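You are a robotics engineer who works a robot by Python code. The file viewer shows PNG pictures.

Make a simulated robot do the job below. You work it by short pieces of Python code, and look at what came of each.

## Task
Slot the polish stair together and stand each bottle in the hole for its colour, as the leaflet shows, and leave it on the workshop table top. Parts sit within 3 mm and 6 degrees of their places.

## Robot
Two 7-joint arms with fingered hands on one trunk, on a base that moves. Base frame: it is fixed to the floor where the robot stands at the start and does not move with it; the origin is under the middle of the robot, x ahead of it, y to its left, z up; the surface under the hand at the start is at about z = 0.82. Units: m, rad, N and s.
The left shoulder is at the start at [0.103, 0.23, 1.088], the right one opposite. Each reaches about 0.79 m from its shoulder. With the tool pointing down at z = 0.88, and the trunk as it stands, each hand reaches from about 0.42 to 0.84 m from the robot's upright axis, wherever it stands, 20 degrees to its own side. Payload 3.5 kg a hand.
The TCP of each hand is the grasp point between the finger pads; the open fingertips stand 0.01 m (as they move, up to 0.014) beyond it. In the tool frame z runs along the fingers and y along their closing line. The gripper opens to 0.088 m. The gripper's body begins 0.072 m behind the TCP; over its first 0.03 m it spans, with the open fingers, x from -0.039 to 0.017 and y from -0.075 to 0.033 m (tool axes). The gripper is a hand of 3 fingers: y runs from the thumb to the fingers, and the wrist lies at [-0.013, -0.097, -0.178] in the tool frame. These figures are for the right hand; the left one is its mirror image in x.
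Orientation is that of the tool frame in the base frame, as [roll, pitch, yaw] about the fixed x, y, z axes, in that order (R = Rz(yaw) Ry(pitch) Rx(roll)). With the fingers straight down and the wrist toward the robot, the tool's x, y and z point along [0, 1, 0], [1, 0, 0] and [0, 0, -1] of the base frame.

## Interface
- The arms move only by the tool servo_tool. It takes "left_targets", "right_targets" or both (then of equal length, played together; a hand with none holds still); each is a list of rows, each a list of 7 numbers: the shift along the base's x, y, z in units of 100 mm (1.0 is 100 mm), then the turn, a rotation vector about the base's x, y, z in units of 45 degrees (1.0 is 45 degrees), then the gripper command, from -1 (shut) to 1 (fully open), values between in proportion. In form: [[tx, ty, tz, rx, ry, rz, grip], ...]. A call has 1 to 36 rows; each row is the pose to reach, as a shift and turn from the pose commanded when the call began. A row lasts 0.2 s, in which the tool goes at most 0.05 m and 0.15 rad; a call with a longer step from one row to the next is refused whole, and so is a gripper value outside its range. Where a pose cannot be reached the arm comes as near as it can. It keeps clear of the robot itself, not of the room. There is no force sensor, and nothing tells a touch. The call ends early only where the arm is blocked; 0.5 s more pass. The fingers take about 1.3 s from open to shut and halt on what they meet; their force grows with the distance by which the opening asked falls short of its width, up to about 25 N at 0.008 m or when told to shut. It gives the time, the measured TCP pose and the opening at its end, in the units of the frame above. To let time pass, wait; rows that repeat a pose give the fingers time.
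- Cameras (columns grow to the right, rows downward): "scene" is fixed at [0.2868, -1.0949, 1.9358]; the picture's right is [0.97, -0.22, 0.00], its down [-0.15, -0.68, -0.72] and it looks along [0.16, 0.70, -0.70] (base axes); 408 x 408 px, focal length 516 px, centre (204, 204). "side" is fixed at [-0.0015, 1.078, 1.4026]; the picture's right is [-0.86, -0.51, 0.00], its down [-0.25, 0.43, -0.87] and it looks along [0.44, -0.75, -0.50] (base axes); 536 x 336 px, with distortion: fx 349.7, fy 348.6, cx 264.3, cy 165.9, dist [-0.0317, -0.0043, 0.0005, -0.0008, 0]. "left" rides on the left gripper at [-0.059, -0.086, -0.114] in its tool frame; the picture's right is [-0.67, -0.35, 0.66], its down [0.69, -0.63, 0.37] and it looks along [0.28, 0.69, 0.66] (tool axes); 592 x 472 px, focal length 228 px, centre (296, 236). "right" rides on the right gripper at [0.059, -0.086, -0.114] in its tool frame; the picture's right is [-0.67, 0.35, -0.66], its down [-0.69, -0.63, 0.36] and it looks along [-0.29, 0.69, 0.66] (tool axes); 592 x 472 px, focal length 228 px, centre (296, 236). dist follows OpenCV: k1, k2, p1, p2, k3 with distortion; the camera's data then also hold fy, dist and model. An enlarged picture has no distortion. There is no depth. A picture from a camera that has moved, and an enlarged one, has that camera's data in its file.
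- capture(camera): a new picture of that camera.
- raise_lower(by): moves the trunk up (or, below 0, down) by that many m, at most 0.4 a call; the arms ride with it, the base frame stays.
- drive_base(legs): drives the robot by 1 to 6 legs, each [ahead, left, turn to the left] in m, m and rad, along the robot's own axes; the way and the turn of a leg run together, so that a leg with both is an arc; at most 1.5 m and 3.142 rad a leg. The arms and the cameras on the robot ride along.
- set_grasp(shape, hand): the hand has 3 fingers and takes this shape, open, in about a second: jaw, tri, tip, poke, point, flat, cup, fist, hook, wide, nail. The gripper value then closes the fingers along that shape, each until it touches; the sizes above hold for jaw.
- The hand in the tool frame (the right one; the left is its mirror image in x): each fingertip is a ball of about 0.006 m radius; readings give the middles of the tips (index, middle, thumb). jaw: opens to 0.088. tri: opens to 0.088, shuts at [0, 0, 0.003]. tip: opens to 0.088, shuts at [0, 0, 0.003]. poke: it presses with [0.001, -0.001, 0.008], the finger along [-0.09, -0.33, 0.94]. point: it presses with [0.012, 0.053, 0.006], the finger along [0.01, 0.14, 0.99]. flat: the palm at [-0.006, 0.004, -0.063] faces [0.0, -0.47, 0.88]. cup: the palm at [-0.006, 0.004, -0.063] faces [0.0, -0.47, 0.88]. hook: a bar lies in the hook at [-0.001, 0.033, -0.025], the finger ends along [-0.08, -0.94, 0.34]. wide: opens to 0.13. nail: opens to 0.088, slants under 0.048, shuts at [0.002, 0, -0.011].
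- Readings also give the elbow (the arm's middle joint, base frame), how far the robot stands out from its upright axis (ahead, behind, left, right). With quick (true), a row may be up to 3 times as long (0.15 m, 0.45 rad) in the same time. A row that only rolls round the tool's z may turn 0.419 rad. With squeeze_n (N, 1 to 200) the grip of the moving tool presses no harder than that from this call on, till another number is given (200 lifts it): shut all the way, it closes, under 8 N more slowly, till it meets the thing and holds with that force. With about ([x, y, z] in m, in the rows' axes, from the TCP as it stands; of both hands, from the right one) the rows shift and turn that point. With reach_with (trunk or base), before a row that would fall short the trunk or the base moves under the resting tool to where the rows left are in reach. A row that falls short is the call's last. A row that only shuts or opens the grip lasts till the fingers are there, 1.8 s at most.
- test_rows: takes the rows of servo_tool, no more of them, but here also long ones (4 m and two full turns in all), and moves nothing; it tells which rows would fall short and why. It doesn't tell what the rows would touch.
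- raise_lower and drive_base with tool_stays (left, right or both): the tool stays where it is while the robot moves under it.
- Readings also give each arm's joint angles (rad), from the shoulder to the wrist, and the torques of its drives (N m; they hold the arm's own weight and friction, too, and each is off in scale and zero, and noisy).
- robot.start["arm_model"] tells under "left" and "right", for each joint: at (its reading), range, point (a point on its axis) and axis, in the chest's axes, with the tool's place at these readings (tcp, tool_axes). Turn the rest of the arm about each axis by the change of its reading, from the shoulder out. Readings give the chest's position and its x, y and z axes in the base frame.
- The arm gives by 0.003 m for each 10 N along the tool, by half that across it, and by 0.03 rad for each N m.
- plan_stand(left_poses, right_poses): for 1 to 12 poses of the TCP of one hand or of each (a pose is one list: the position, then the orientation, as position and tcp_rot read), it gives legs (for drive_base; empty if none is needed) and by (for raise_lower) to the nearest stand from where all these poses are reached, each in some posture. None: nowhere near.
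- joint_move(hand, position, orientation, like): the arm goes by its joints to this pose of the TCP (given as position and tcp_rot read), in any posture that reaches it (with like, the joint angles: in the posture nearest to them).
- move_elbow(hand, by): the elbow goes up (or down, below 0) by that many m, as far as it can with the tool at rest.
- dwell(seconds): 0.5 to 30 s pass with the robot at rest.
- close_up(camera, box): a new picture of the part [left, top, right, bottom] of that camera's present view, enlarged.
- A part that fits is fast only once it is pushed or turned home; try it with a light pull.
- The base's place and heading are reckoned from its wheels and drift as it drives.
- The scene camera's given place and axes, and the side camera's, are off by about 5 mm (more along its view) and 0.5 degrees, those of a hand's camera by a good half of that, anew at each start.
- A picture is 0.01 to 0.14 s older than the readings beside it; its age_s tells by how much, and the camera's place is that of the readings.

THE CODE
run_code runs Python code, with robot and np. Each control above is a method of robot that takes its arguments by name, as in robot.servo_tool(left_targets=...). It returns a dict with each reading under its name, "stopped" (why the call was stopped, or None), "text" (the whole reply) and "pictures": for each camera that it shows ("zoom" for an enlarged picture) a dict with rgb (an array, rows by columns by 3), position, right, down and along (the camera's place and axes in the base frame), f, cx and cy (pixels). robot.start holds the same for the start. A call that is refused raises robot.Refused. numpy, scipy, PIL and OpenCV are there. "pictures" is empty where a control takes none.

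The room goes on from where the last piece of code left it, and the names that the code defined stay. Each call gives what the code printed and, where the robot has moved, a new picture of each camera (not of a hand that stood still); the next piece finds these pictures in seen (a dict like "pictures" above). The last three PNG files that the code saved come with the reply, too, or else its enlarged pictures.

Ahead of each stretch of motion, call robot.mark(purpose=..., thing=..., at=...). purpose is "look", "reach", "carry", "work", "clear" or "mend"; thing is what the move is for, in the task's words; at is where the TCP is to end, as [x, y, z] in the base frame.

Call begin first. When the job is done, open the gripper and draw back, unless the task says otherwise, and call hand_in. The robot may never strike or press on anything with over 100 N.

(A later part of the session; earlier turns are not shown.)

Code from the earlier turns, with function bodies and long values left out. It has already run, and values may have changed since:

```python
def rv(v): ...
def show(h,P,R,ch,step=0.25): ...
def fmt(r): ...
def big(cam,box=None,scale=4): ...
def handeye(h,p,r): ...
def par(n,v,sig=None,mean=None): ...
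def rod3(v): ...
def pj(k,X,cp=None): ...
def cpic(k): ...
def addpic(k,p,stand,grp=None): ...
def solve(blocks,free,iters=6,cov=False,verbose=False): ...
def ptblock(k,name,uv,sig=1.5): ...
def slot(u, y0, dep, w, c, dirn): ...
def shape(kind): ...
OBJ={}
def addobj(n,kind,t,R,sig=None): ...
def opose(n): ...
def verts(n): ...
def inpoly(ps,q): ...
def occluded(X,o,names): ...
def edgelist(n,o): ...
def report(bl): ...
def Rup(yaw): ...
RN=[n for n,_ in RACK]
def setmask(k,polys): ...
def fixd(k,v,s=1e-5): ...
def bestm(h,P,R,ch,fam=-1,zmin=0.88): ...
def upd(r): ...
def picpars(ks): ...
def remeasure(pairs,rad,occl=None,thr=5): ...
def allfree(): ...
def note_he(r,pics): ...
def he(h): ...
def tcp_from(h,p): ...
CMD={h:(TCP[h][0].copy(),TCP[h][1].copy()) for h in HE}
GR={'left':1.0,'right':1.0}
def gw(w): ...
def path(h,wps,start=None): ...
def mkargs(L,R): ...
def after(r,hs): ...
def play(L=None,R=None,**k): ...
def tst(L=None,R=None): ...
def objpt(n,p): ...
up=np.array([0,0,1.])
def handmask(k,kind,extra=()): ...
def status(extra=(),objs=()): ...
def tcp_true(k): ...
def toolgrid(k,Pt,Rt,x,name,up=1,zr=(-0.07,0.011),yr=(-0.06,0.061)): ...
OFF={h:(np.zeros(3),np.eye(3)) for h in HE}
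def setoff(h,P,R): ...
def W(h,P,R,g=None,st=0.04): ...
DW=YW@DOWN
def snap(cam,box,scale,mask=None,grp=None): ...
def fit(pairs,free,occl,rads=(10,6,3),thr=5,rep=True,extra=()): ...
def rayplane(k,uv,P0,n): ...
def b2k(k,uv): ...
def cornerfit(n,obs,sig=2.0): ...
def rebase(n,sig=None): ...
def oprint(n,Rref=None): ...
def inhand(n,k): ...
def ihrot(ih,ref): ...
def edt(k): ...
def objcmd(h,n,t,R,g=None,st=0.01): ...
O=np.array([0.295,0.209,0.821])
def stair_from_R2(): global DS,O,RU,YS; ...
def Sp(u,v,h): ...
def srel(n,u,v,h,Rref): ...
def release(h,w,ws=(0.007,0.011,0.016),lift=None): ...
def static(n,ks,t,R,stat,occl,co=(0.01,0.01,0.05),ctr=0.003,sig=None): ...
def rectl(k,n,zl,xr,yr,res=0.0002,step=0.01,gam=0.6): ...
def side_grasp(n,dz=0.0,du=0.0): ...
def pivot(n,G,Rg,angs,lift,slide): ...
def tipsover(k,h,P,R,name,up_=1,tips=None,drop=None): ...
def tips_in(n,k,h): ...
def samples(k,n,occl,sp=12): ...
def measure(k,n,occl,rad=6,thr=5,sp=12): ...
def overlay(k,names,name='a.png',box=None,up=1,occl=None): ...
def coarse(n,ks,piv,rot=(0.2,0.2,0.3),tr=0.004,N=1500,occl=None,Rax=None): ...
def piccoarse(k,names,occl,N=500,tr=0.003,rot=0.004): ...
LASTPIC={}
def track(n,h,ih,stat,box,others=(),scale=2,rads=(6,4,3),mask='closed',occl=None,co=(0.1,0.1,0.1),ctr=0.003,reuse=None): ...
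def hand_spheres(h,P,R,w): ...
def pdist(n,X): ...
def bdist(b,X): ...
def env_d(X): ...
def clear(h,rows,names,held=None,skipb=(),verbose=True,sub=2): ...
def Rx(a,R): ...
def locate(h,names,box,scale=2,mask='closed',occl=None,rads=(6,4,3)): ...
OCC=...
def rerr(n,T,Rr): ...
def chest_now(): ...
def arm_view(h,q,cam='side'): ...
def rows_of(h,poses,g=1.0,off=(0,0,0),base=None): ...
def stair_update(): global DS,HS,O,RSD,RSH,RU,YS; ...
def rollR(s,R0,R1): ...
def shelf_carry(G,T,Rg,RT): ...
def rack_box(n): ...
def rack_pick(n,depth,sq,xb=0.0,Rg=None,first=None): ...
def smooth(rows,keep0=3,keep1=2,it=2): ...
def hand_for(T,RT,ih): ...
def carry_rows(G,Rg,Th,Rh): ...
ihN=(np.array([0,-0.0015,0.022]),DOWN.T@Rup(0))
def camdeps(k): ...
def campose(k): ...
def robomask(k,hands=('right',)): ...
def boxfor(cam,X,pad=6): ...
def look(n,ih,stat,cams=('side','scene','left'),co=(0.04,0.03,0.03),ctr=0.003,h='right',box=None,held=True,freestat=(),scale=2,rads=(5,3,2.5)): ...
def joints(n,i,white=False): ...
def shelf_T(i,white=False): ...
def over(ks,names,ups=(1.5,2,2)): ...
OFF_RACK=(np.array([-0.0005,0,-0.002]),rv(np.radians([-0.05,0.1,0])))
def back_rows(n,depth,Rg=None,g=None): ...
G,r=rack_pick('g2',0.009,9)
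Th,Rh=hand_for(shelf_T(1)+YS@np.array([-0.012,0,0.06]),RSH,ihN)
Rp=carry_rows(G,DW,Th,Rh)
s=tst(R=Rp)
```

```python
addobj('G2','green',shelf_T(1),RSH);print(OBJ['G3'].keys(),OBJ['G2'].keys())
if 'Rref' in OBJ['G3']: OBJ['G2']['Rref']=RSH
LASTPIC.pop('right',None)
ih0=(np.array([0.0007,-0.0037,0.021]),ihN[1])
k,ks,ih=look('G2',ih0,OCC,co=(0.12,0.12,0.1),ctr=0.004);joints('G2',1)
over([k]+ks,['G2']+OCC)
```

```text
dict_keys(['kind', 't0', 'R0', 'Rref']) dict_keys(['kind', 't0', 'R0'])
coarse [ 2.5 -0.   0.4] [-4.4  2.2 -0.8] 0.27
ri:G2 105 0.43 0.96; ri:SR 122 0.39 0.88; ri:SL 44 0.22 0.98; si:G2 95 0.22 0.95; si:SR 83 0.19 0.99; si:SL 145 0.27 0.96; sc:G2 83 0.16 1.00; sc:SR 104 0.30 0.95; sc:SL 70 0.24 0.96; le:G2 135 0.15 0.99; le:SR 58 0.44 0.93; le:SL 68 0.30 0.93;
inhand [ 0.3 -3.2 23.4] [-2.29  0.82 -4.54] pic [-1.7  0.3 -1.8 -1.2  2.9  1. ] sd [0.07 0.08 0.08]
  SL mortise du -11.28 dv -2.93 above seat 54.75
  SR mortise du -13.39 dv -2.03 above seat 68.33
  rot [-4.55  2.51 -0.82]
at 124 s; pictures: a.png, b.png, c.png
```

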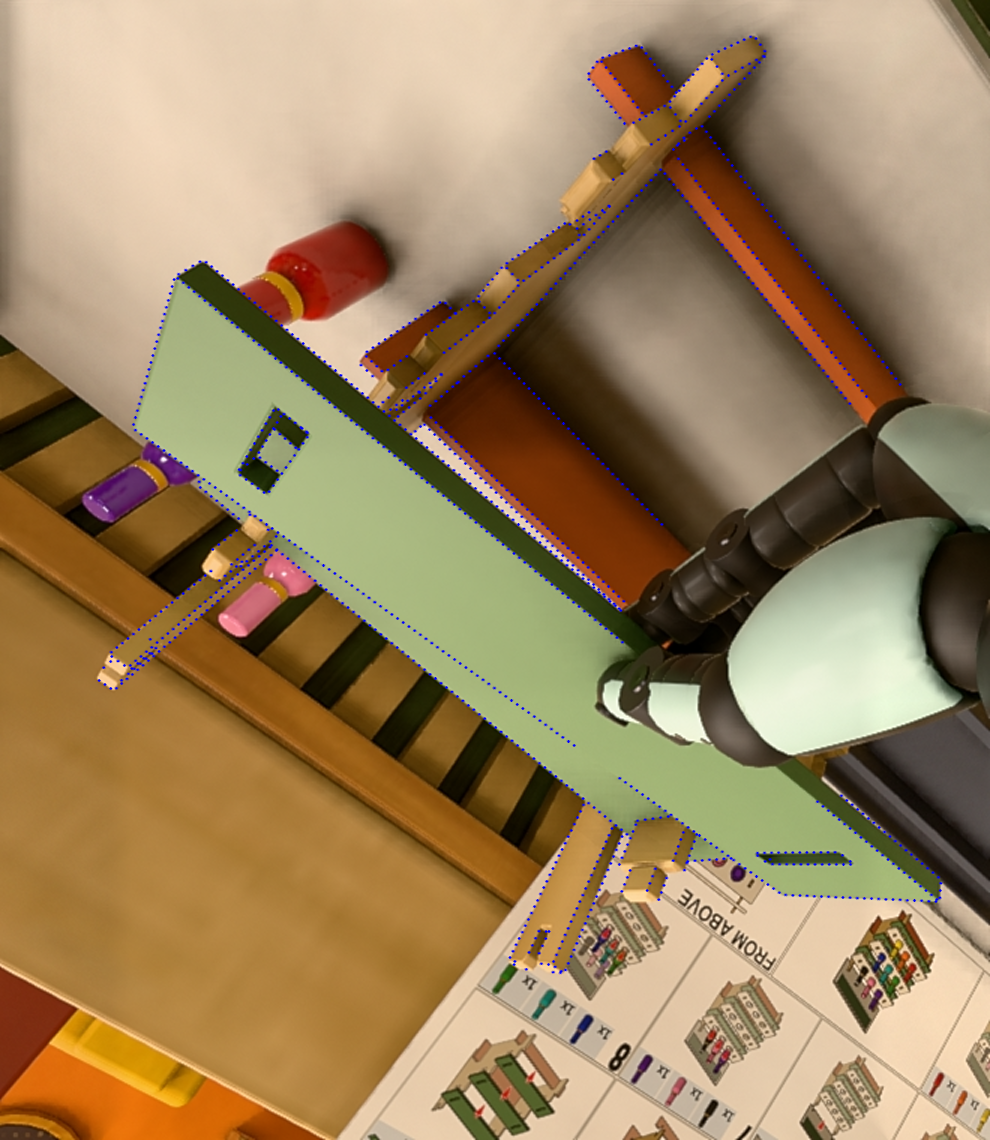

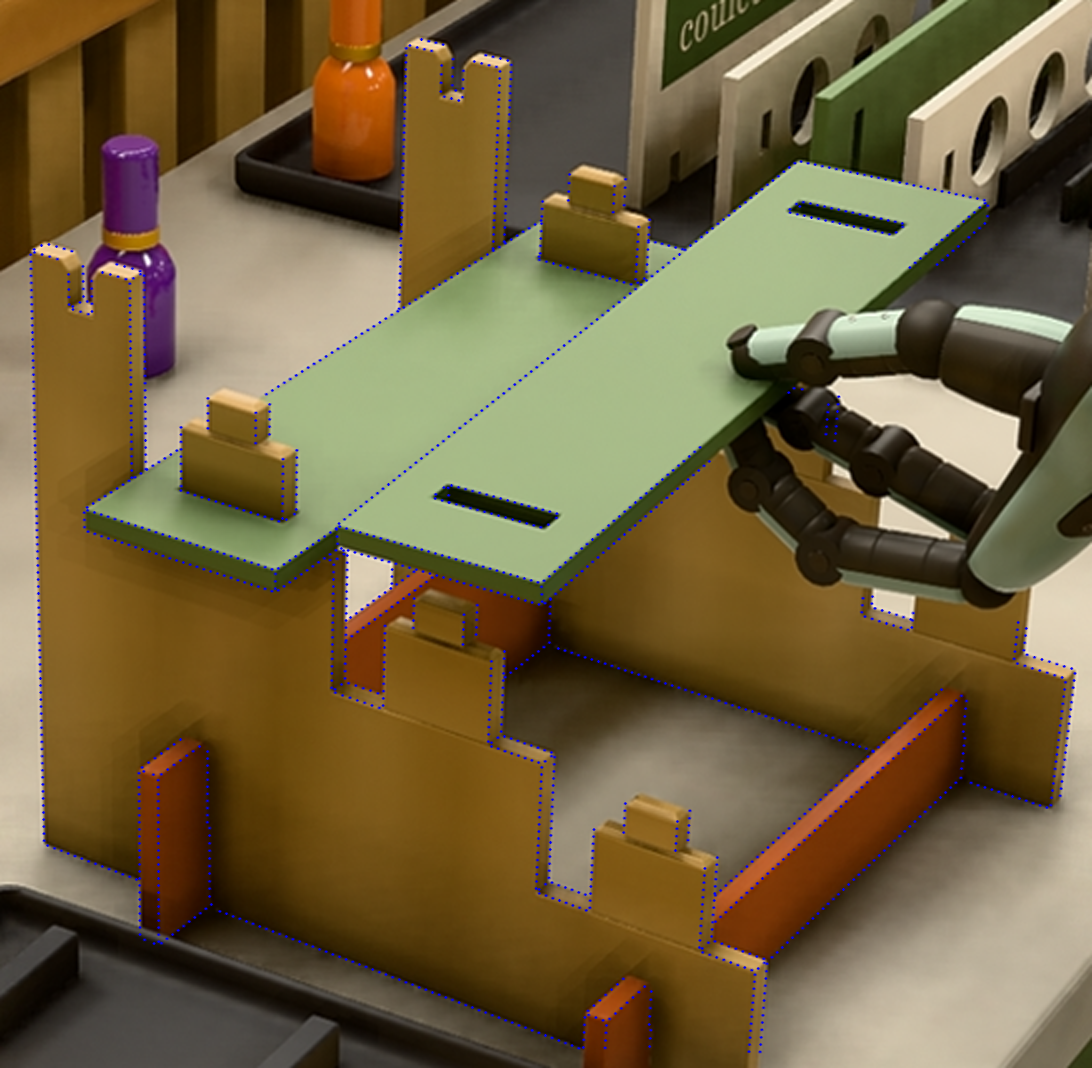

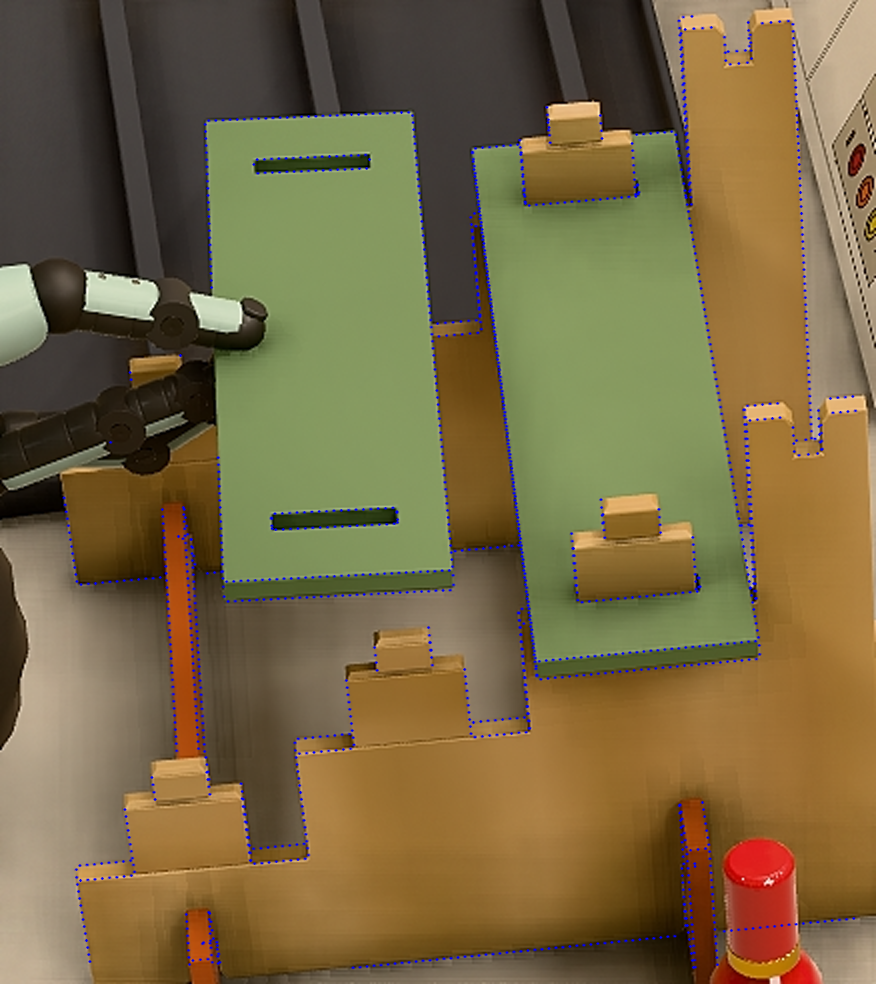

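```python
OBJ['G2']['Rref']=RSH
Rp=path('right',[objcmd('right','G2',shelf_T(1)+YS@np.array([-0.001,0,0.050]),RSH,-1,0.01),objcmd('right','G2',shelf_T(1)+YS@np.array([0,0,0.039]),RSH,-1,0.008)])
print(len(Rp));o=clear('right',Rp,OCC,held=('green',ih,0.006))
Pf=objcmd('right','G2',shelf_T(1),RSH,-1,0.008);o=clear('right',[Pf[:3]],OCC,held=(None,ih,0.006),sub=0)
r=play(R=Rp)
k,ks,ih=look('G2',ih,OCC);J=joints('G2',1)
```

```text
4
clear [(np.float64(-0.2), 'G3', 'load', 'row4', 's1'), (np.float64(3.6), 'SR', 'load', 'row4', 's18'), (np.float64(4.0), 'SL', 'load', 'row4', 's2')]
clear [(np.float64(9.6), 'R1', 'hand', 'row1', 's9')]
right tcp [0.3664 0.211  0.9333] err mm [ 0.7 -1.6 -0.5] deg [-0.31  0.09 -0.09] open 0.0 q [ 1.82  0.13 -1.4   1.63  1.38 -2.22 -0.41]
t 124.7 chest [-0.1048, 0.0865, 1.0682] right joints allow a turn about the tool's z of: [3.316, -0.698]
coarse [-0.1  0.   0.2] [-0.2  0.1 -0.2] 0.2
ri:G2 99 0.39 0.97; ri:SR 127 0.42 0.91; ri:SL 51 0.36 0.96; si:G2 96 0.21 1.00; si:SR 77 0.20 0.95; si:SL 139 0.27 0.98; sc:G2 87 0.17 1.00; sc:SR 101 0.25 0.99; sc:SL 57 0.32 0.93; le:G2 145 0.13 0.95; le:SR 75 0.46 0.92; le:SL 74 0.26 0.95;
inhand [ 0.4 -3.2 23.4] [-2.28  0.95 -4.7 ] pic [-1.6  1.4  0.1  0.4  1.8 -0.7] sd [0.07 0.07 0.08]
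  SL mortise du 2.22 dv 1.95 above seat 36.99
  SR mortise du 0.37 dv 2.23 above seat 38.66
  rot [-0.56  0.12 -0.63]
at 125 s; pictures: scene, right, side, 648_zoom.png, 649_zoom.png, 650_zoom.png
```

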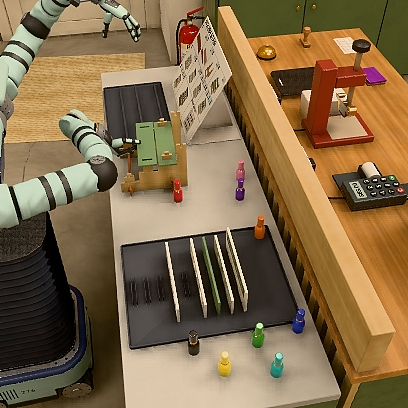

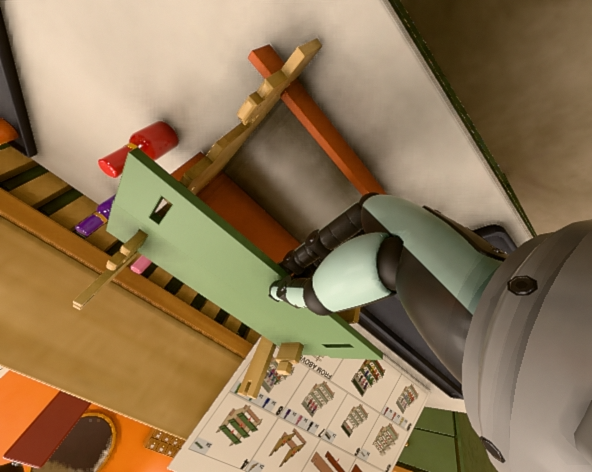

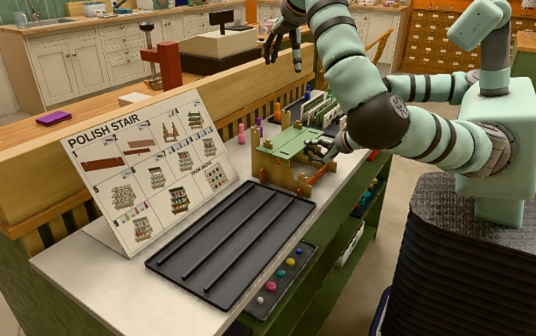

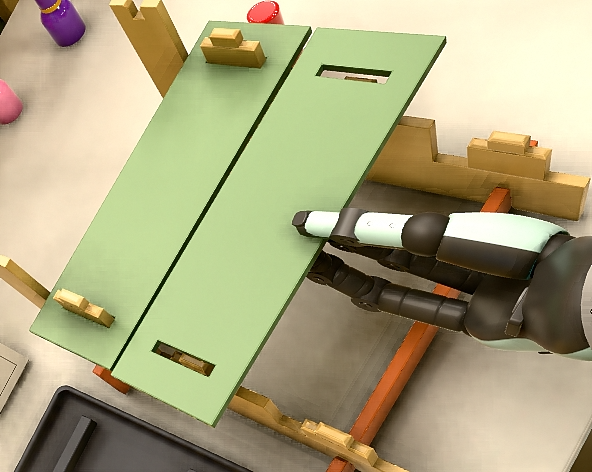

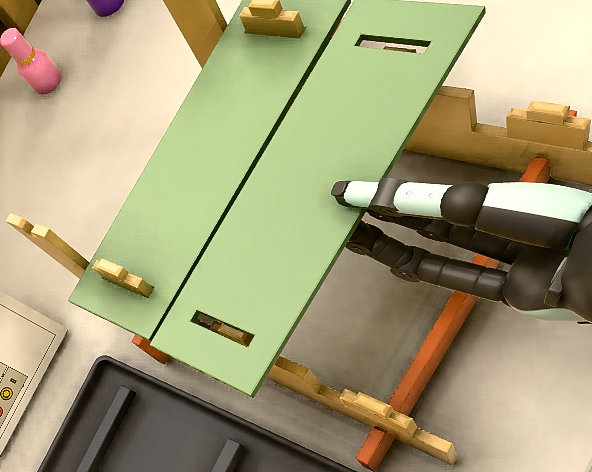

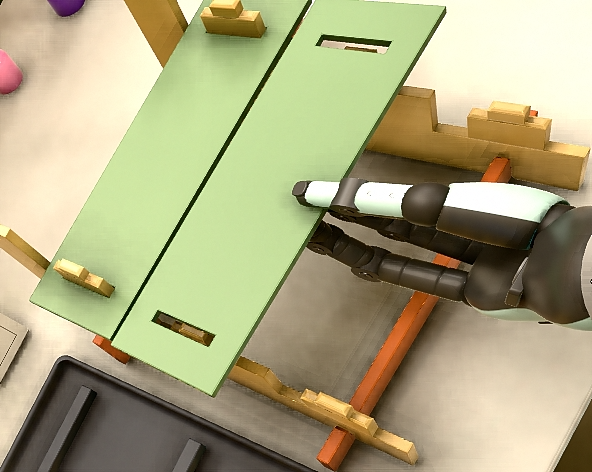

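```python
Rp=path('right',[objcmd('right','G2',shelf_T(1)+YS@np.array([0,0,0.036]),RSH,-1,0.01),objcmd('right','G2',shelf_T(1)+YS@np.array([0,0,0.027]),RSH,-1,0.004)])
r=play(R=Rp)
k,ks,ih=look('G2',ih,OCC);J=joints('G2',1)
```

```text
right tcp [0.3652 0.2099 0.9236] err mm [ 1.  -0.5  0.8] deg [0.07 0.14 0.27] open 0.0 q [ 1.8   0.14 -1.41  1.66  1.33 -2.19 -0.41]
t 125.8 chest [-0.1048, 0.0865, 1.0681] right joints allow a turn about the tool's z of: [3.316, -0.698]
coarse [-0.3 -0.   0.3] [-0.1  0.2 -0.3] 0.2
ri:G2 111 0.32 0.98; ri:SR 128 0.48 0.88; ri:SL 61 0.32 0.98; si:G2 87 0.26 1.00; si:SR 80 0.33 0.97; si:SL 134 0.28 0.98; sc:G2 88 0.33 0.98; sc:SR 97 0.28 0.97; sc:SL 67 0.33 0.88; le:G2 140 0.30 0.96; le:SR 77 0.44 0.92; le:SL 72 0.42 0.90;
inhand [ 0.4 -3.3 23.3] [-2.07  1.26 -4.91] pic [-1.3  0.6 -0.9  0.5  2.3 -0.4] sd [0.07 0.07 0.07]
  SL mortise du 0.24 dv 0.23 above seat 27.53
  SR mortise du 0.42 dv 0.48 above seat 26.98
  rot [ 0.19 -0.09  0.06]
at 126 s; pictures: scene, right, side, 667_zoom.png, 668_zoom.png, 669_zoom.png
```

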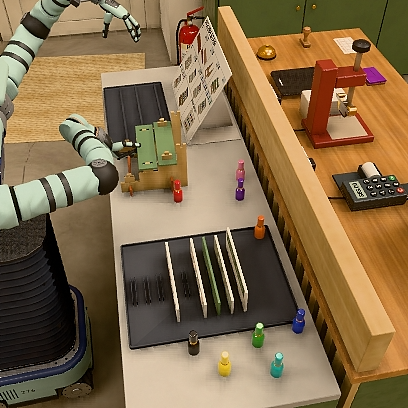

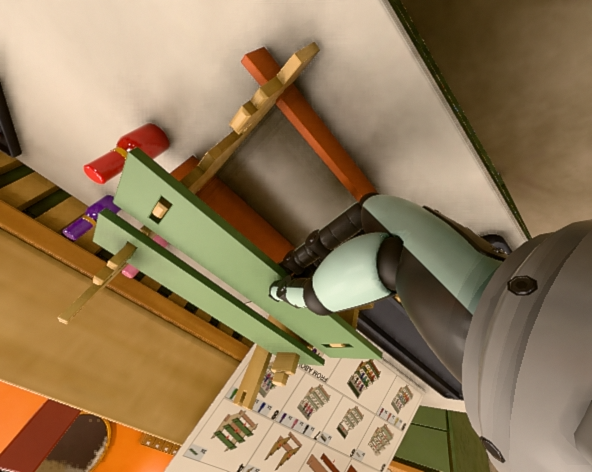

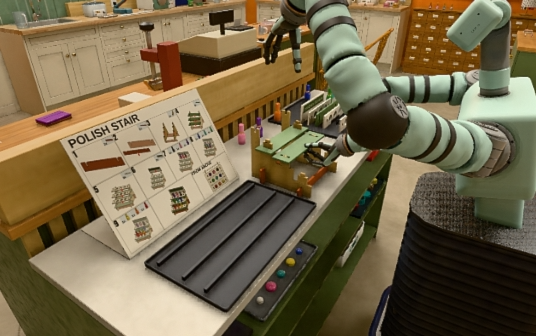

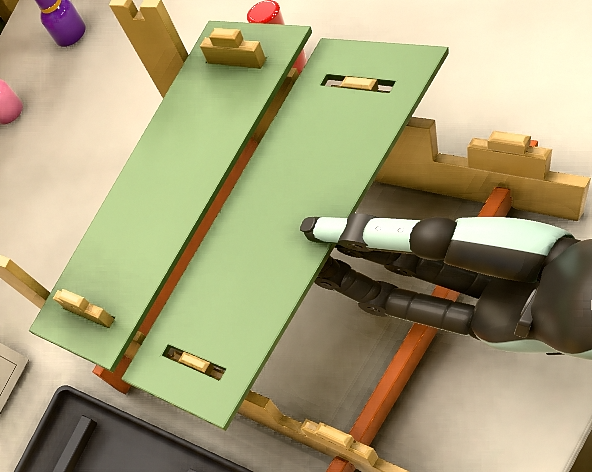

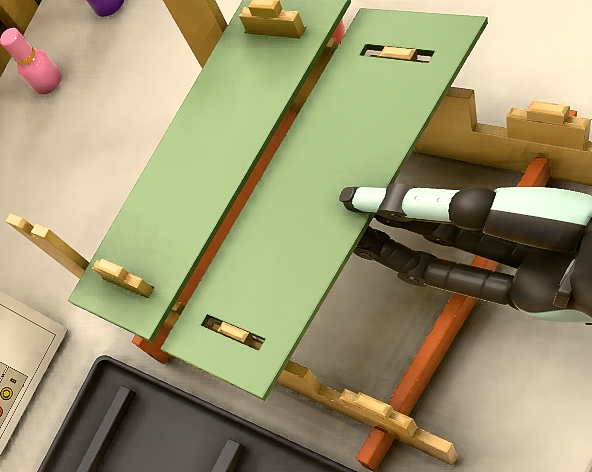

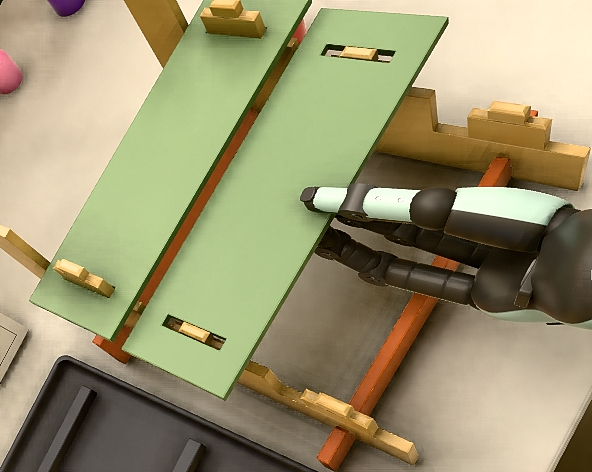

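```python
Rp=path('right',[objcmd('right','G2',shelf_T(1)+YS@np.array([0.0002,0.0002,0.016]),RSH,-1,0.003)])
r=play(R=Rp)
k,ks,ih=look('G2',ih,OCC,co=(0.1,0.1,0.03));J=joints('G2',1)
```

```text
right tcp [0.3647 0.2102 0.9117] err mm [ 0.6 -0.1  0.1] deg [ 0.22 -0.02  0.3 ] open 0.0 q [ 1.78  0.13 -1.43  1.65  1.31 -2.18 -0.41]
t 127.0 chest [-0.1047, 0.0866, 1.0681] right joints allow a turn about the tool's z of: [3.316, -0.698]
coarse [-0.   0.2  0.1] [-1.   0.2  0.1] 0.21
ri:G2 97 0.27 0.99; ri:SR 139 0.62 0.78; ri:SL 80 0.34 0.99; si:G2 84 0.23 1.00; si:SR 70 0.55 1.00; si:SL 130 0.58 0.92; sc:G2 80 0.34 0.97; sc:SR 88 0.41 0.99; sc:SL 69 0.34 0.94; le:G2 125 0.28 0.99; le:SR 81 0.56 0.89; le:SL 70 0.63 0.83;
inhand [ 0.1 -3.3 23.2] [-2.21  1.18 -6.  ] pic [-1.5  0.2 -0.5  1.4  3.7 -1.8] sd [0.07 0.08 0.08]
  SL mortise du -0.37 dv 0.26 above seat 14.31
  SR mortise du -0.36 dv 0.52 above seat 16.96
  rot [-0.89  0.06  0.  ]
at 127 s; pictures: scene, right, side, 686_zoom.png, 687_zoom.png, 688_zoom.png
```

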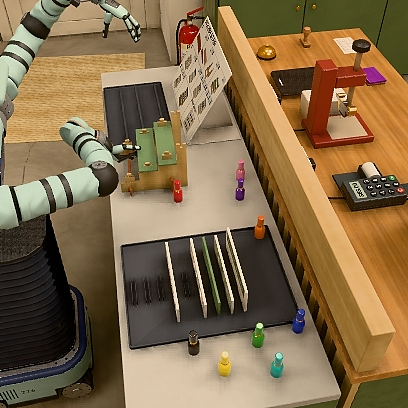

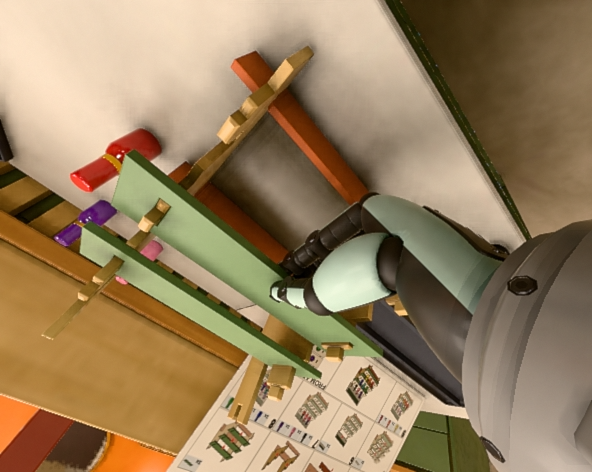

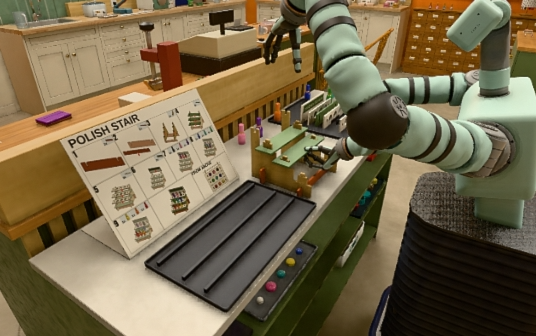

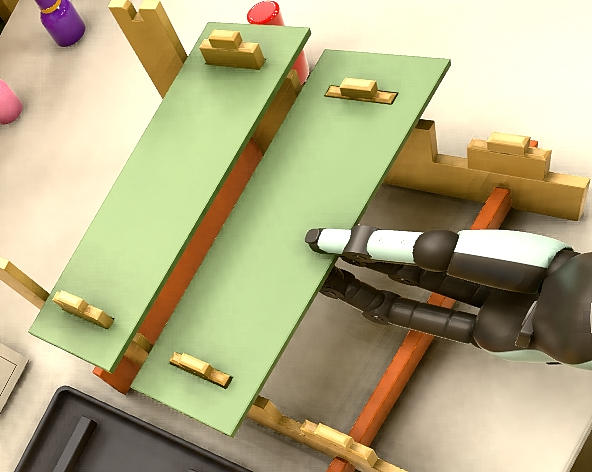

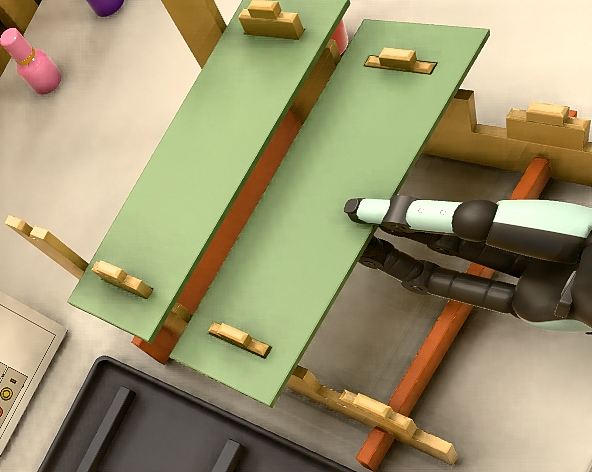

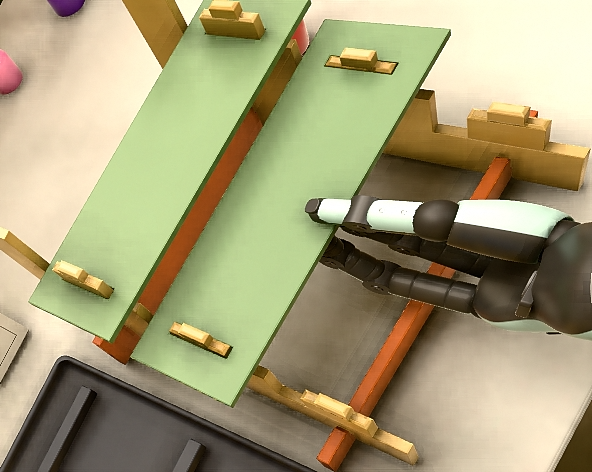

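```python
Rp=path('right',[objcmd('right','G2',shelf_T(1)+YS@np.array([-0.0001,0.0003,0.0008]),RSH,-1,0.004)])
r=play(R=Rp)
k,ks,ih=look('G2',ih,OCC,co=(0.06,0.06,0.03),freestat=('SL','SR'));J=joints('G2',1)
```

```text
right tcp [0.3644 0.2106 0.8977] err mm [0.  0.4 0.9] deg [-0.17  0.09  0.3 ] open 0.0 q [ 1.75  0.13 -1.46  1.64  1.26 -2.15 -0.41]
t 128.1 chest [-0.1049, 0.0865, 1.0682] right joints allow a turn about the tool's z of: [3.316, -0.698]
coarse [ 0.2  0.1 -0.1] [-0.5  0.1 -0.1] 0.18
ri:G2 96 0.16 0.99; ri:SR 152 0.31 0.95; ri:SL 100 0.21 0.99; si:G2 81 0.17 1.00; si:SR 72 0.17 1.00; si:SL 130 0.30 0.98; sc:G2 74 0.30 0.99; sc:SR 92 0.35 0.97; sc:SL 80 0.28 0.97; le:G2 120 0.17 0.96; le:SR 82 0.33 0.94; le:SL 74 0.33 0.89;
inhand [ 0.1 -3.2 23.3] [-2.31  1.28 -6.42] pic [-0.2 -0.7 -0.4 -0.5  3.4  0.9] sd [0.07 0.12 0.08]
  SL mortise du 0.33 dv 0.22 above seat 0.20
  SR mortise du 0.52 dv 0.36 above seat 2.80
  rot [-0.93  0.15  0.06]
at 128 s; pictures: scene, right, side, 705_zoom.png, 706_zoom.png, 707_zoom.png
```

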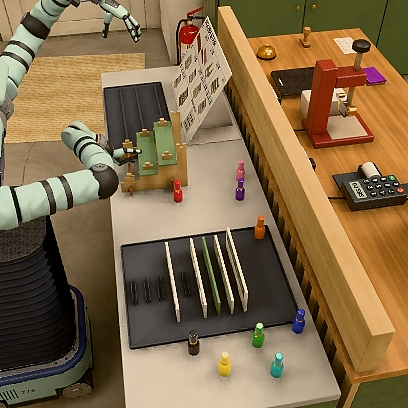

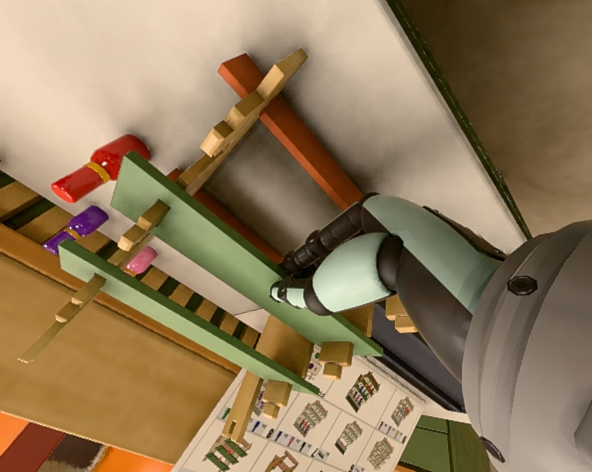

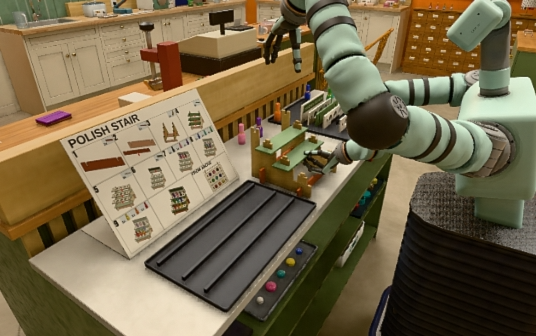

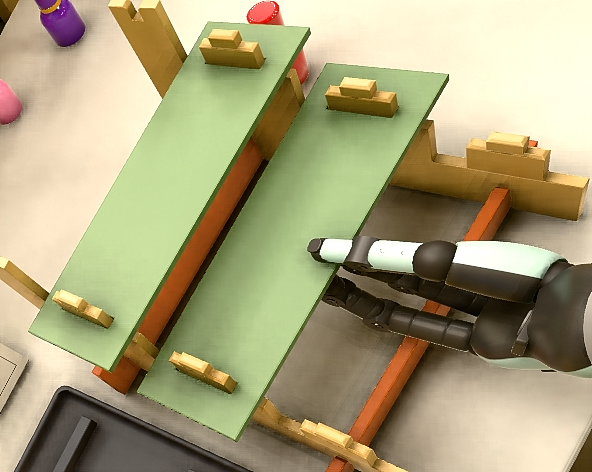

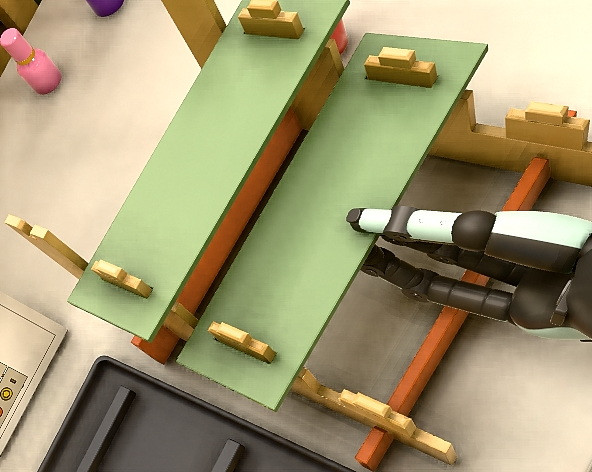

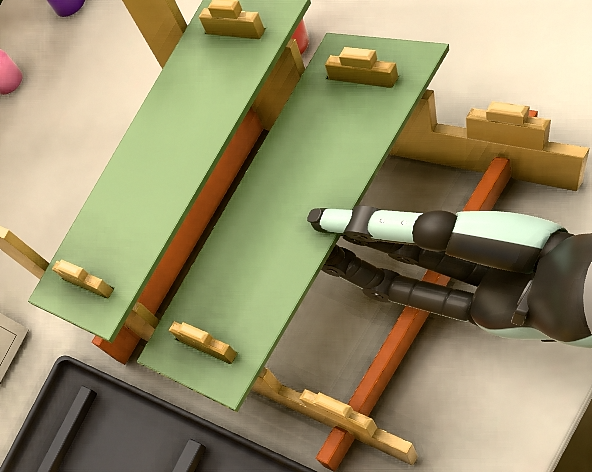

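```python
def rel_rows(w1=0.008,w2=0.0135,dz=0.0):
    P,R=CMD['right'];u_=YS@np.array([1.,0,0])
    return [(P,R,gw(w1)),(P+dz*up,R,gw(w2)),(P-0.008*u_+dz*up,R,gw(w2)),(P-0.020*u_+(dz+0.001)*up,R,gw(w2)),(P-0.032*u_+(dz+0.010)*up,R,gw(0.0135))]
Rp=rel_rows();o=clear('right',Rp,OCC)
robot.mark(purpose='clear',thing='second green shelf',at=[float(x) for x in Rp[-1][0]])
r=play(R=Rp)
k,ks,_=look('G2',ih,OCC,co=(0.03,0.03,0.02),held=False,freestat=('SL','SR','G3','R1','R2'));J=joints('G2',1);J=joints('G3',2);stair_update()
```

```text
clear [(np.float64(9.0), 'R1', 'hand', 'row3', 's7')]
right tcp [0.3326 0.2141 0.9079] err mm [0.2 1.3 1.1] deg [-0.25  0.17  0.33] open 0.0119 q [ 1.78  0.1  -1.44  1.71  1.39 -2.3  -0.26]
t 130.7 chest [-0.1051, 0.0866, 1.0682] right joints allow a turn about the tool's z of: [3.316, -0.524]
coarse [ 0.2 -0.1 -1.6] [1.  0.1 0. ] 0.14
ri:G2 89 0.14 0.98; ri:SR 140 0.28 0.94; ri:SL 80 0.25 0.97; si:G2 89 0.18 1.00; si:SR 85 0.22 1.00; si:SL 133 0.31 0.97; sc:G2 80 0.21 1.00; sc:SR 98 0.29 0.94; sc:SL 83 0.26 0.98; le:G2 130 0.18 0.93; le:SR 85 0.37 0.95; le:SL 77 0.32 0.87;
inhand [ 3.8  9.5 56.7] [-2.47  1.37 -5.46] pic [-1.8 -0.  -0.6  0.5  2.6  1.2] sd [0.22 0.29 0.15]
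  SL mortise du 0.40 dv 0.09 above seat 0.03
  SR mortise du 0.52 dv 0.29 above seat -0.06
  rot [0.01 0.37 0.03]
  SL mortise du 0.42 dv -0.41 above seat 0.15
  SR mortise du 0.56 dv -0.28 above seat -0.02
  rot [0.01 0.16 0.03]
O [0.2971 0.2153 0.8204] -4.650337758375225 span 0.17023680275407735
at 131 s; pictures: scene, right, side, 724_zoom.png, 725_zoom.png, 726_zoom.png
```

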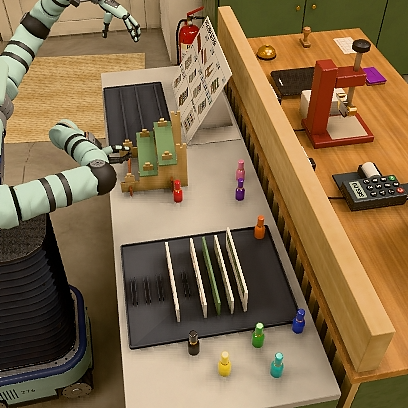

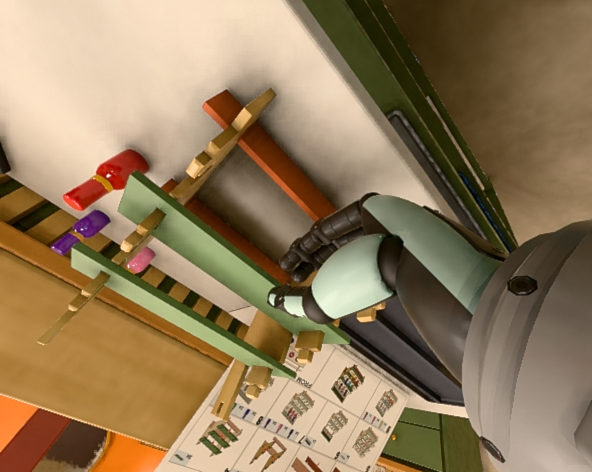

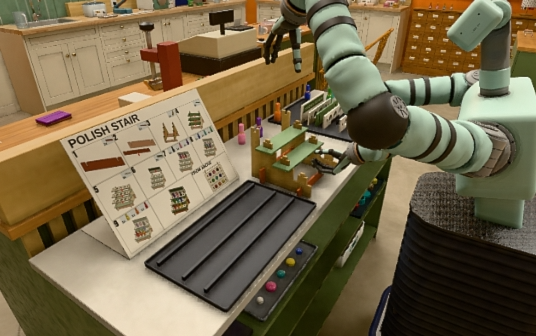

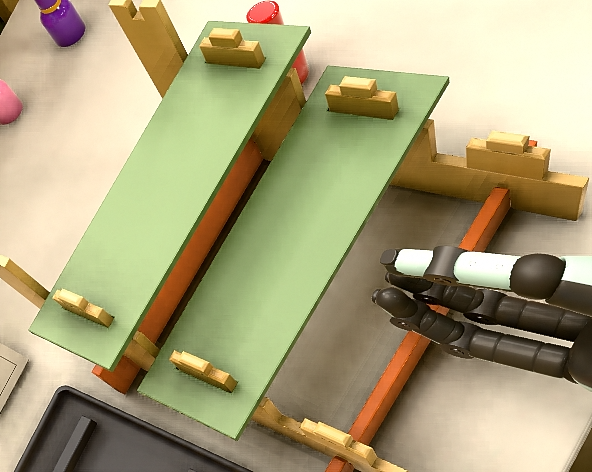

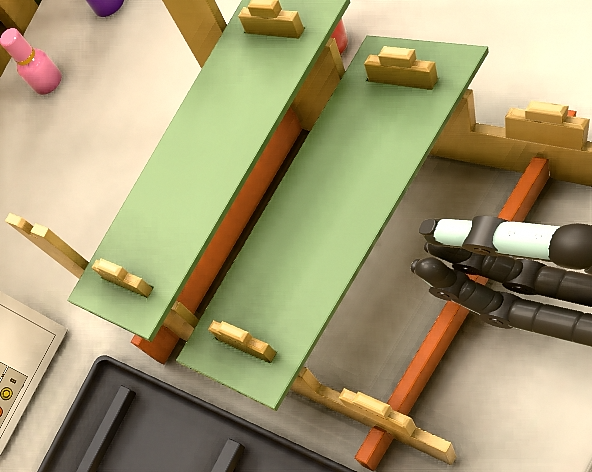

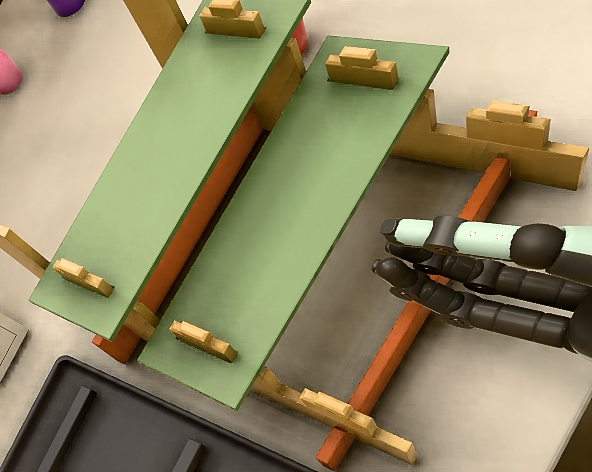

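```python
OCC.append('G2')
print('R1',(YS.T@(verts('R1')-O).T).T.min(0),(YS.T@(verts('R1')-O).T).T.max(0))
print('ih',ih, ihrot(ih,ihN[1]))
ihT=(np.array([0.0003,-0.0032,0.0233]),ih[1])
save=OFF['right']
for i,wh in((0,False),(0,True),(1,True),(2,True)):
    Th,Rh=hand_for(shelf_T(i,wh),RSH,ihT);w=W('right',Th,Rh,-1)
    print(i,wh,Th);o=clear('right',[w[:3]],OCC,held=(None,ihT,0.006),sub=0);o=clear('right',[w[:3]],OCC,held=(None,ihT,0.0135),sub=0)
    print(tst(R=[w[:3]]))
G,Rp=back_rows('g3',0.009);print(G,len(Rp));print(tst(R=Rp));o=clear('right',Rp,OCC+RN)
```

```text
R1 [ 0.0266 -0.1097 -0.0004] [0.0326 0.1103 0.0279]
ih (array([ 0.0001, -0.0032,  0.0233]), array([[ 0.9935, -0.0245,  0.1113],
       [-0.1122, -0.0389,  0.9929],
       [-0.02  , -0.9989, -0.0414]])) [-2.31  1.28 -6.42]
0 False [0.3039 0.2151 0.8593]
clear [(np.float64(0.7), 'table', 'hand', 'row1', 's7'), (np.float64(9.4), 'R1', 'hand', 'row1', 's0')]
clear [(np.float64(-1.4), 'table', 'hand', 'row1', 's7'), (np.float64(9.2), 'R1', 'hand', 'row1', 's0')]
every row is in reach
0 True [0.3039 0.2151 0.8833]
clear [(np.float64(23.0), 'R1', 'hand', 'row1', 's1'), (np.float64(24.7), 'table', 'hand', 'row1', 's7')]
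clear [(np.float64(20.3), 'R1', 'hand', 'row1', 's0'), (np.float64(22.6), 'table', 'hand', 'row1', 's7')]
every row is in reach
1 True [0.3638 0.21   0.9193]
clear [(np.float64(-6.4), 'G2', 'hand', 'row1', 's2')]
clear [(np.float64(-7.0), 'G2', 'hand', 'row1', 's2')]
every row is in reach
2 True [0.4236 0.2049 0.9552]
clear [(np.float64(-6.4), 'G3', 'hand', 'row1', 's2'), (np.float64(14.6), 'G2', 'hand', 'row1', 's7')]
clear [(np.float64(-7.0), 'G3', 'hand', 'row1', 's2'), (np.float64(12.6), 'G2', 'hand', 'row1', 's7')]
every row is in reach
[ 0.4833 -0.2754  0.8751] 31
every row is in reach
clear [(np.float64(12.1), 'g3', 'hand', 'row31', 's24'), (np.float64(17.4), 'w2', 'hand', 'row31', 's24'), (np.float64(17.6), 'G2', 'hand', 'row1', 's0'), (np.float64(17.8), 'w3', 'hand', 'row31', 's12')]
at 131 s; pictures: scene, side
```

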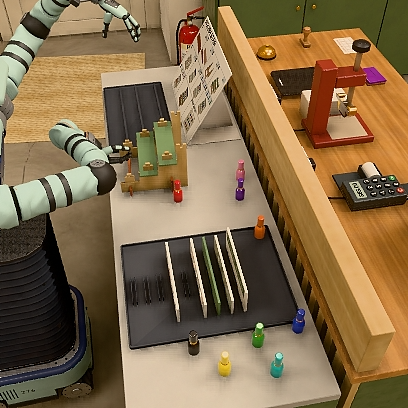

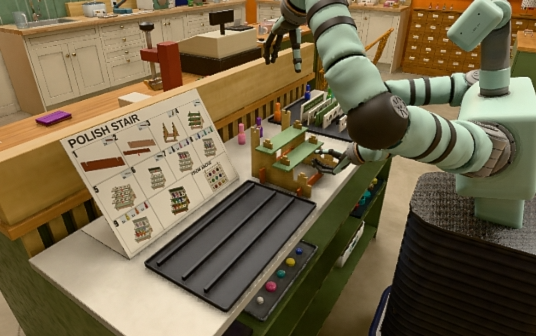

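```python
robot.mark(purpose='reach',thing='third green shelf',at=[float(x) for x in G])
r=play(R=Rp)
G,r=rack_pick('g3',0.009,9)
```

```text
right tcp [ 0.4841 -0.2792  0.901 ] err mm [ 1.2 -3.8  1.9] deg [-0.13  0.03  0.04] open 0.0119 q [ 1.26  1.38 -0.92  1.6   1.55 -1.25  1.  ]
t 137.4 chest [-0.1049, 0.0847, 1.0679] right joints allow a turn about the tool's z of: [1.571, -1.571]
('ri137', 'w2') 157 / 159 med 0.18 inl 1.00 | ('ri137', 'g3') 105 / 116 med 0.16 inl 0.96 | ('ri137', 'w3') 96 / 96 med 0.14 inl 1.00 | ('ri137', 'sign') 43 / 43 med 0.32 inl 0.95 | 
ri137 true tcp [ 0.4835 -0.2791  0.9   ] pic [-0.5  0.1 -1.  -0.   0.5 -0.5]
off right [-0.6  3.7 -0.9] [-0.05  0.14  0.02]
pre [ 0.1 -3.7 24.9]
right tcp [ 0.4833 -0.27    0.8733] err mm [ 0.5  1.7 -0.9] deg [-0.3   0.07  0.06] open 0.0119 q [ 1.23  1.35 -0.93  1.61  1.48 -1.21  1.03]
t 139.5 chest [-0.1049, 0.0848, 1.0679] right joints allow a turn about the tool's z of: [1.571, -1.571]
('ri138', 'w2') 164 / 167 med 0.13 inl 0.93 | ('ri138', 'g3') 81 / 82 med 0.25 inl 1.00 | ('ri138', 'w3') 67 / 68 med 0.20 inl 0.99 | ('ri138', 'sign') 38 / 40 med 0.32 inl 1.00 | 
ri138 true tcp [ 0.4824 -0.2705  0.8743] pic [-0.8 -0.5  1.   0.5 -0.2 -0.5]
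off right [ 0.3 -1.1 -0.1] [-0.04  0.27  0.03]
at [-0.9  4.9 -0.8]
tips in part frame [array([ 9.7, 17.3, 11.4]), array([-4. , 18.5, 11.2]), array([  5.3,  18.1, -14.5])]
at 139 s; pictures: scene, right, side, 737_zoom.png, 740_zoom.png, 741_zoom.png
```

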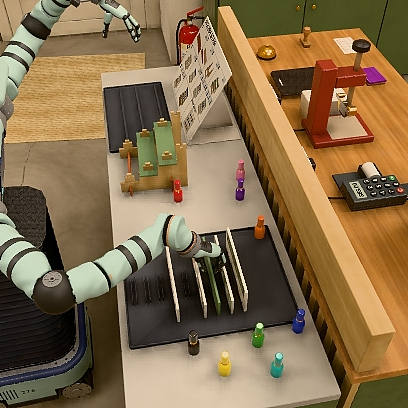

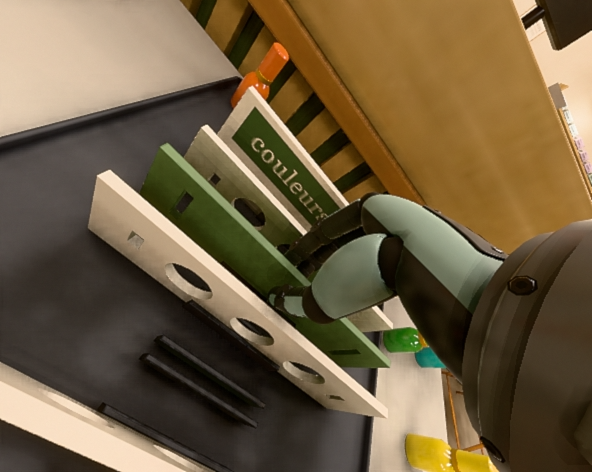

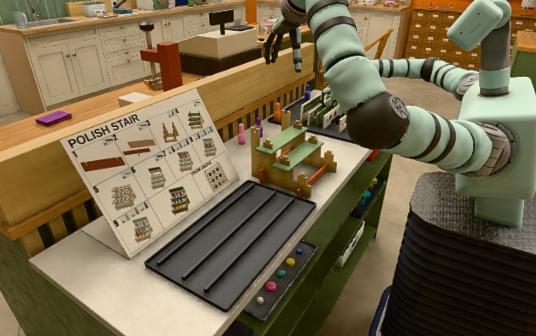

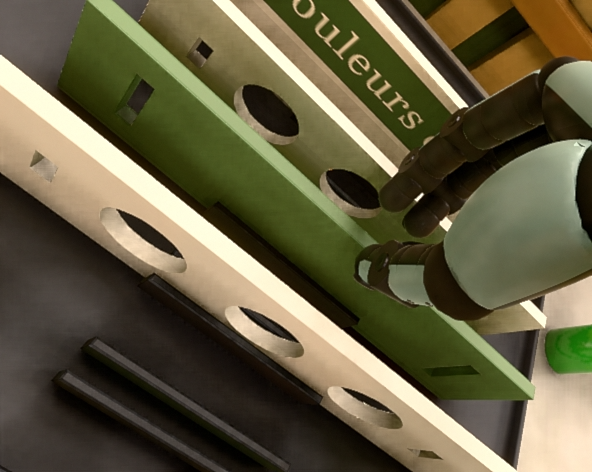

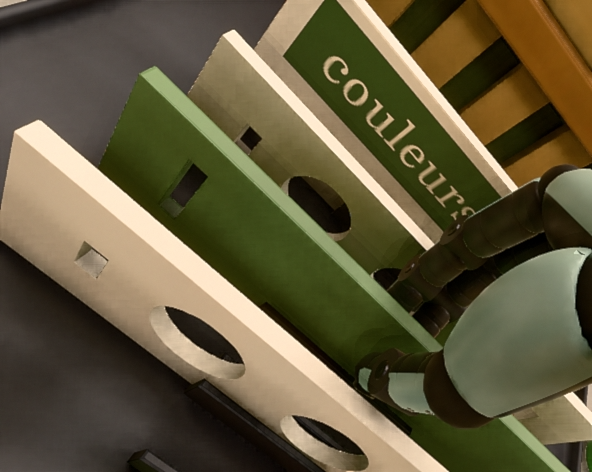

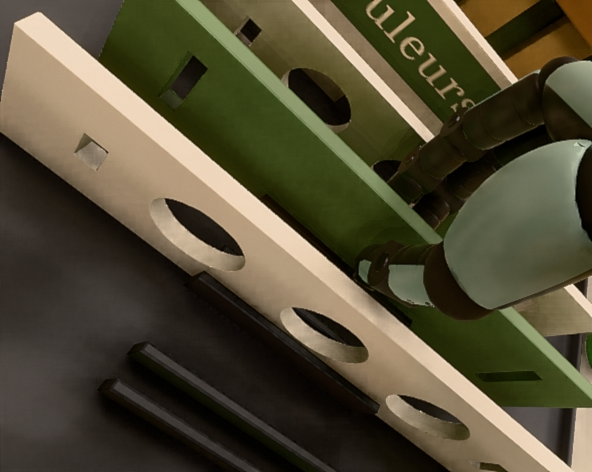

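```python
w=W('right',G+np.array([0,0.0005,0]),DW)
r=play(R=[(w[0],w[1],GR['right']),(w[0],w[1],GR['right']),(w[0],w[1],-1)],squeeze_n=9);print(r['right_fingertips'])
OFF['right']=OFF_RACK
RN.remove('g3')
Th,Rh=hand_for(shelf_T(0)+YS@np.array([-0.010,0,0.06]),RSH,(ihT[0],rv(np.radians([-2.2,1,-4.5]))@ihN[1]))
print(ihrot((ihT[0],rv(np.radians([-2.2,1,-4.5]))@ihN[1]),ihN[1]))
ihG=(ihT[0],rv(np.radians([-2.2,1,-4.5]))@ihN[1])
def carry_rows(G,Rg,Th,Rh):
    zt=max(Th[2]+0.055,0.99)
    pts=[(G+0.025*up,0,0.009),(G+0.075*up,0,0.025),(G+0.125*up+[0.3*(0.36-G[0]),0.025,0],0.08,0.04),(np.array([0.5*G[0]+0.18,-0.17,1.055]),0.30,0.04),(np.array([0.2*G[0]+0.285,-0.06,1.085]),0.53,0.04),(np.array([min(0.35,Th[0]+0.03),0.06,1.08]),0.77,0.04),(np.array([min(Th[0]+0.005,0.5*(Th[0]+0.345)),0.165,max(1.035,Th[2]+0.035)]),0.95,0.04),(np.array([Th[0]-0.002,Th[1]-0.006,max(Th[2]+0.025,0.975)]),1.0,0.035),(Th,1.0,0.025)]
    return smooth(path('right',[W('right',p,rollR(s,Rg,Rh),-1,st) for p,s,st in pts]),5,2)
Rp=carry_rows(G,DW,Th,Rh);print(len(Rp),Th);s=tst(R=Rp);print(s);o=clear('right',Rp,OCC+RN,held=('green',ihG,0.006))
```

```text
right tcp [ 0.4834 -0.2763  0.8767] err mm [-0.2 -0.2  1.7] deg [-0.38  0.08  0.07] open 0.002 q [ 1.22  1.35 -0.93  1.6   1.49 -1.2   1.01]
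t 141.2 chest [-0.1048, 0.0847, 1.0679] right joints allow a turn about the tool's z of: [1.571, -1.571]
[[0.0053, 0.0076, 0.0034], [-0.0087, 0.0078, 0.0025], [0.0, -0.007, 0.0017]]
[-2.2  1.  -4.5]
34 [0.294  0.2159 0.9193]
every row is in reach
clear [(np.float64(4.3), 'table', 'load', 'row1', 's0'), (np.float64(7.1), 'w3', 'hand', 'row1', 's15'), (np.float64(12.3), 'w2', 'hand', 'row1', 's26'), (np.float64(16.0), 'w2', 'load', 'row2', 's24'), (np.float64(20.7), 'w3', 'load', 'row1', 's0'), (np.float64(22.4), 'G2', 'load', 'row34', 's0'), (np.float64(24.2), 'SL', 'load', 'row34', 's2'), (np.float64(24.2), 'SR', 'load', 'row34', 's18')]
at 141 s; pictures: scene, right, side
```

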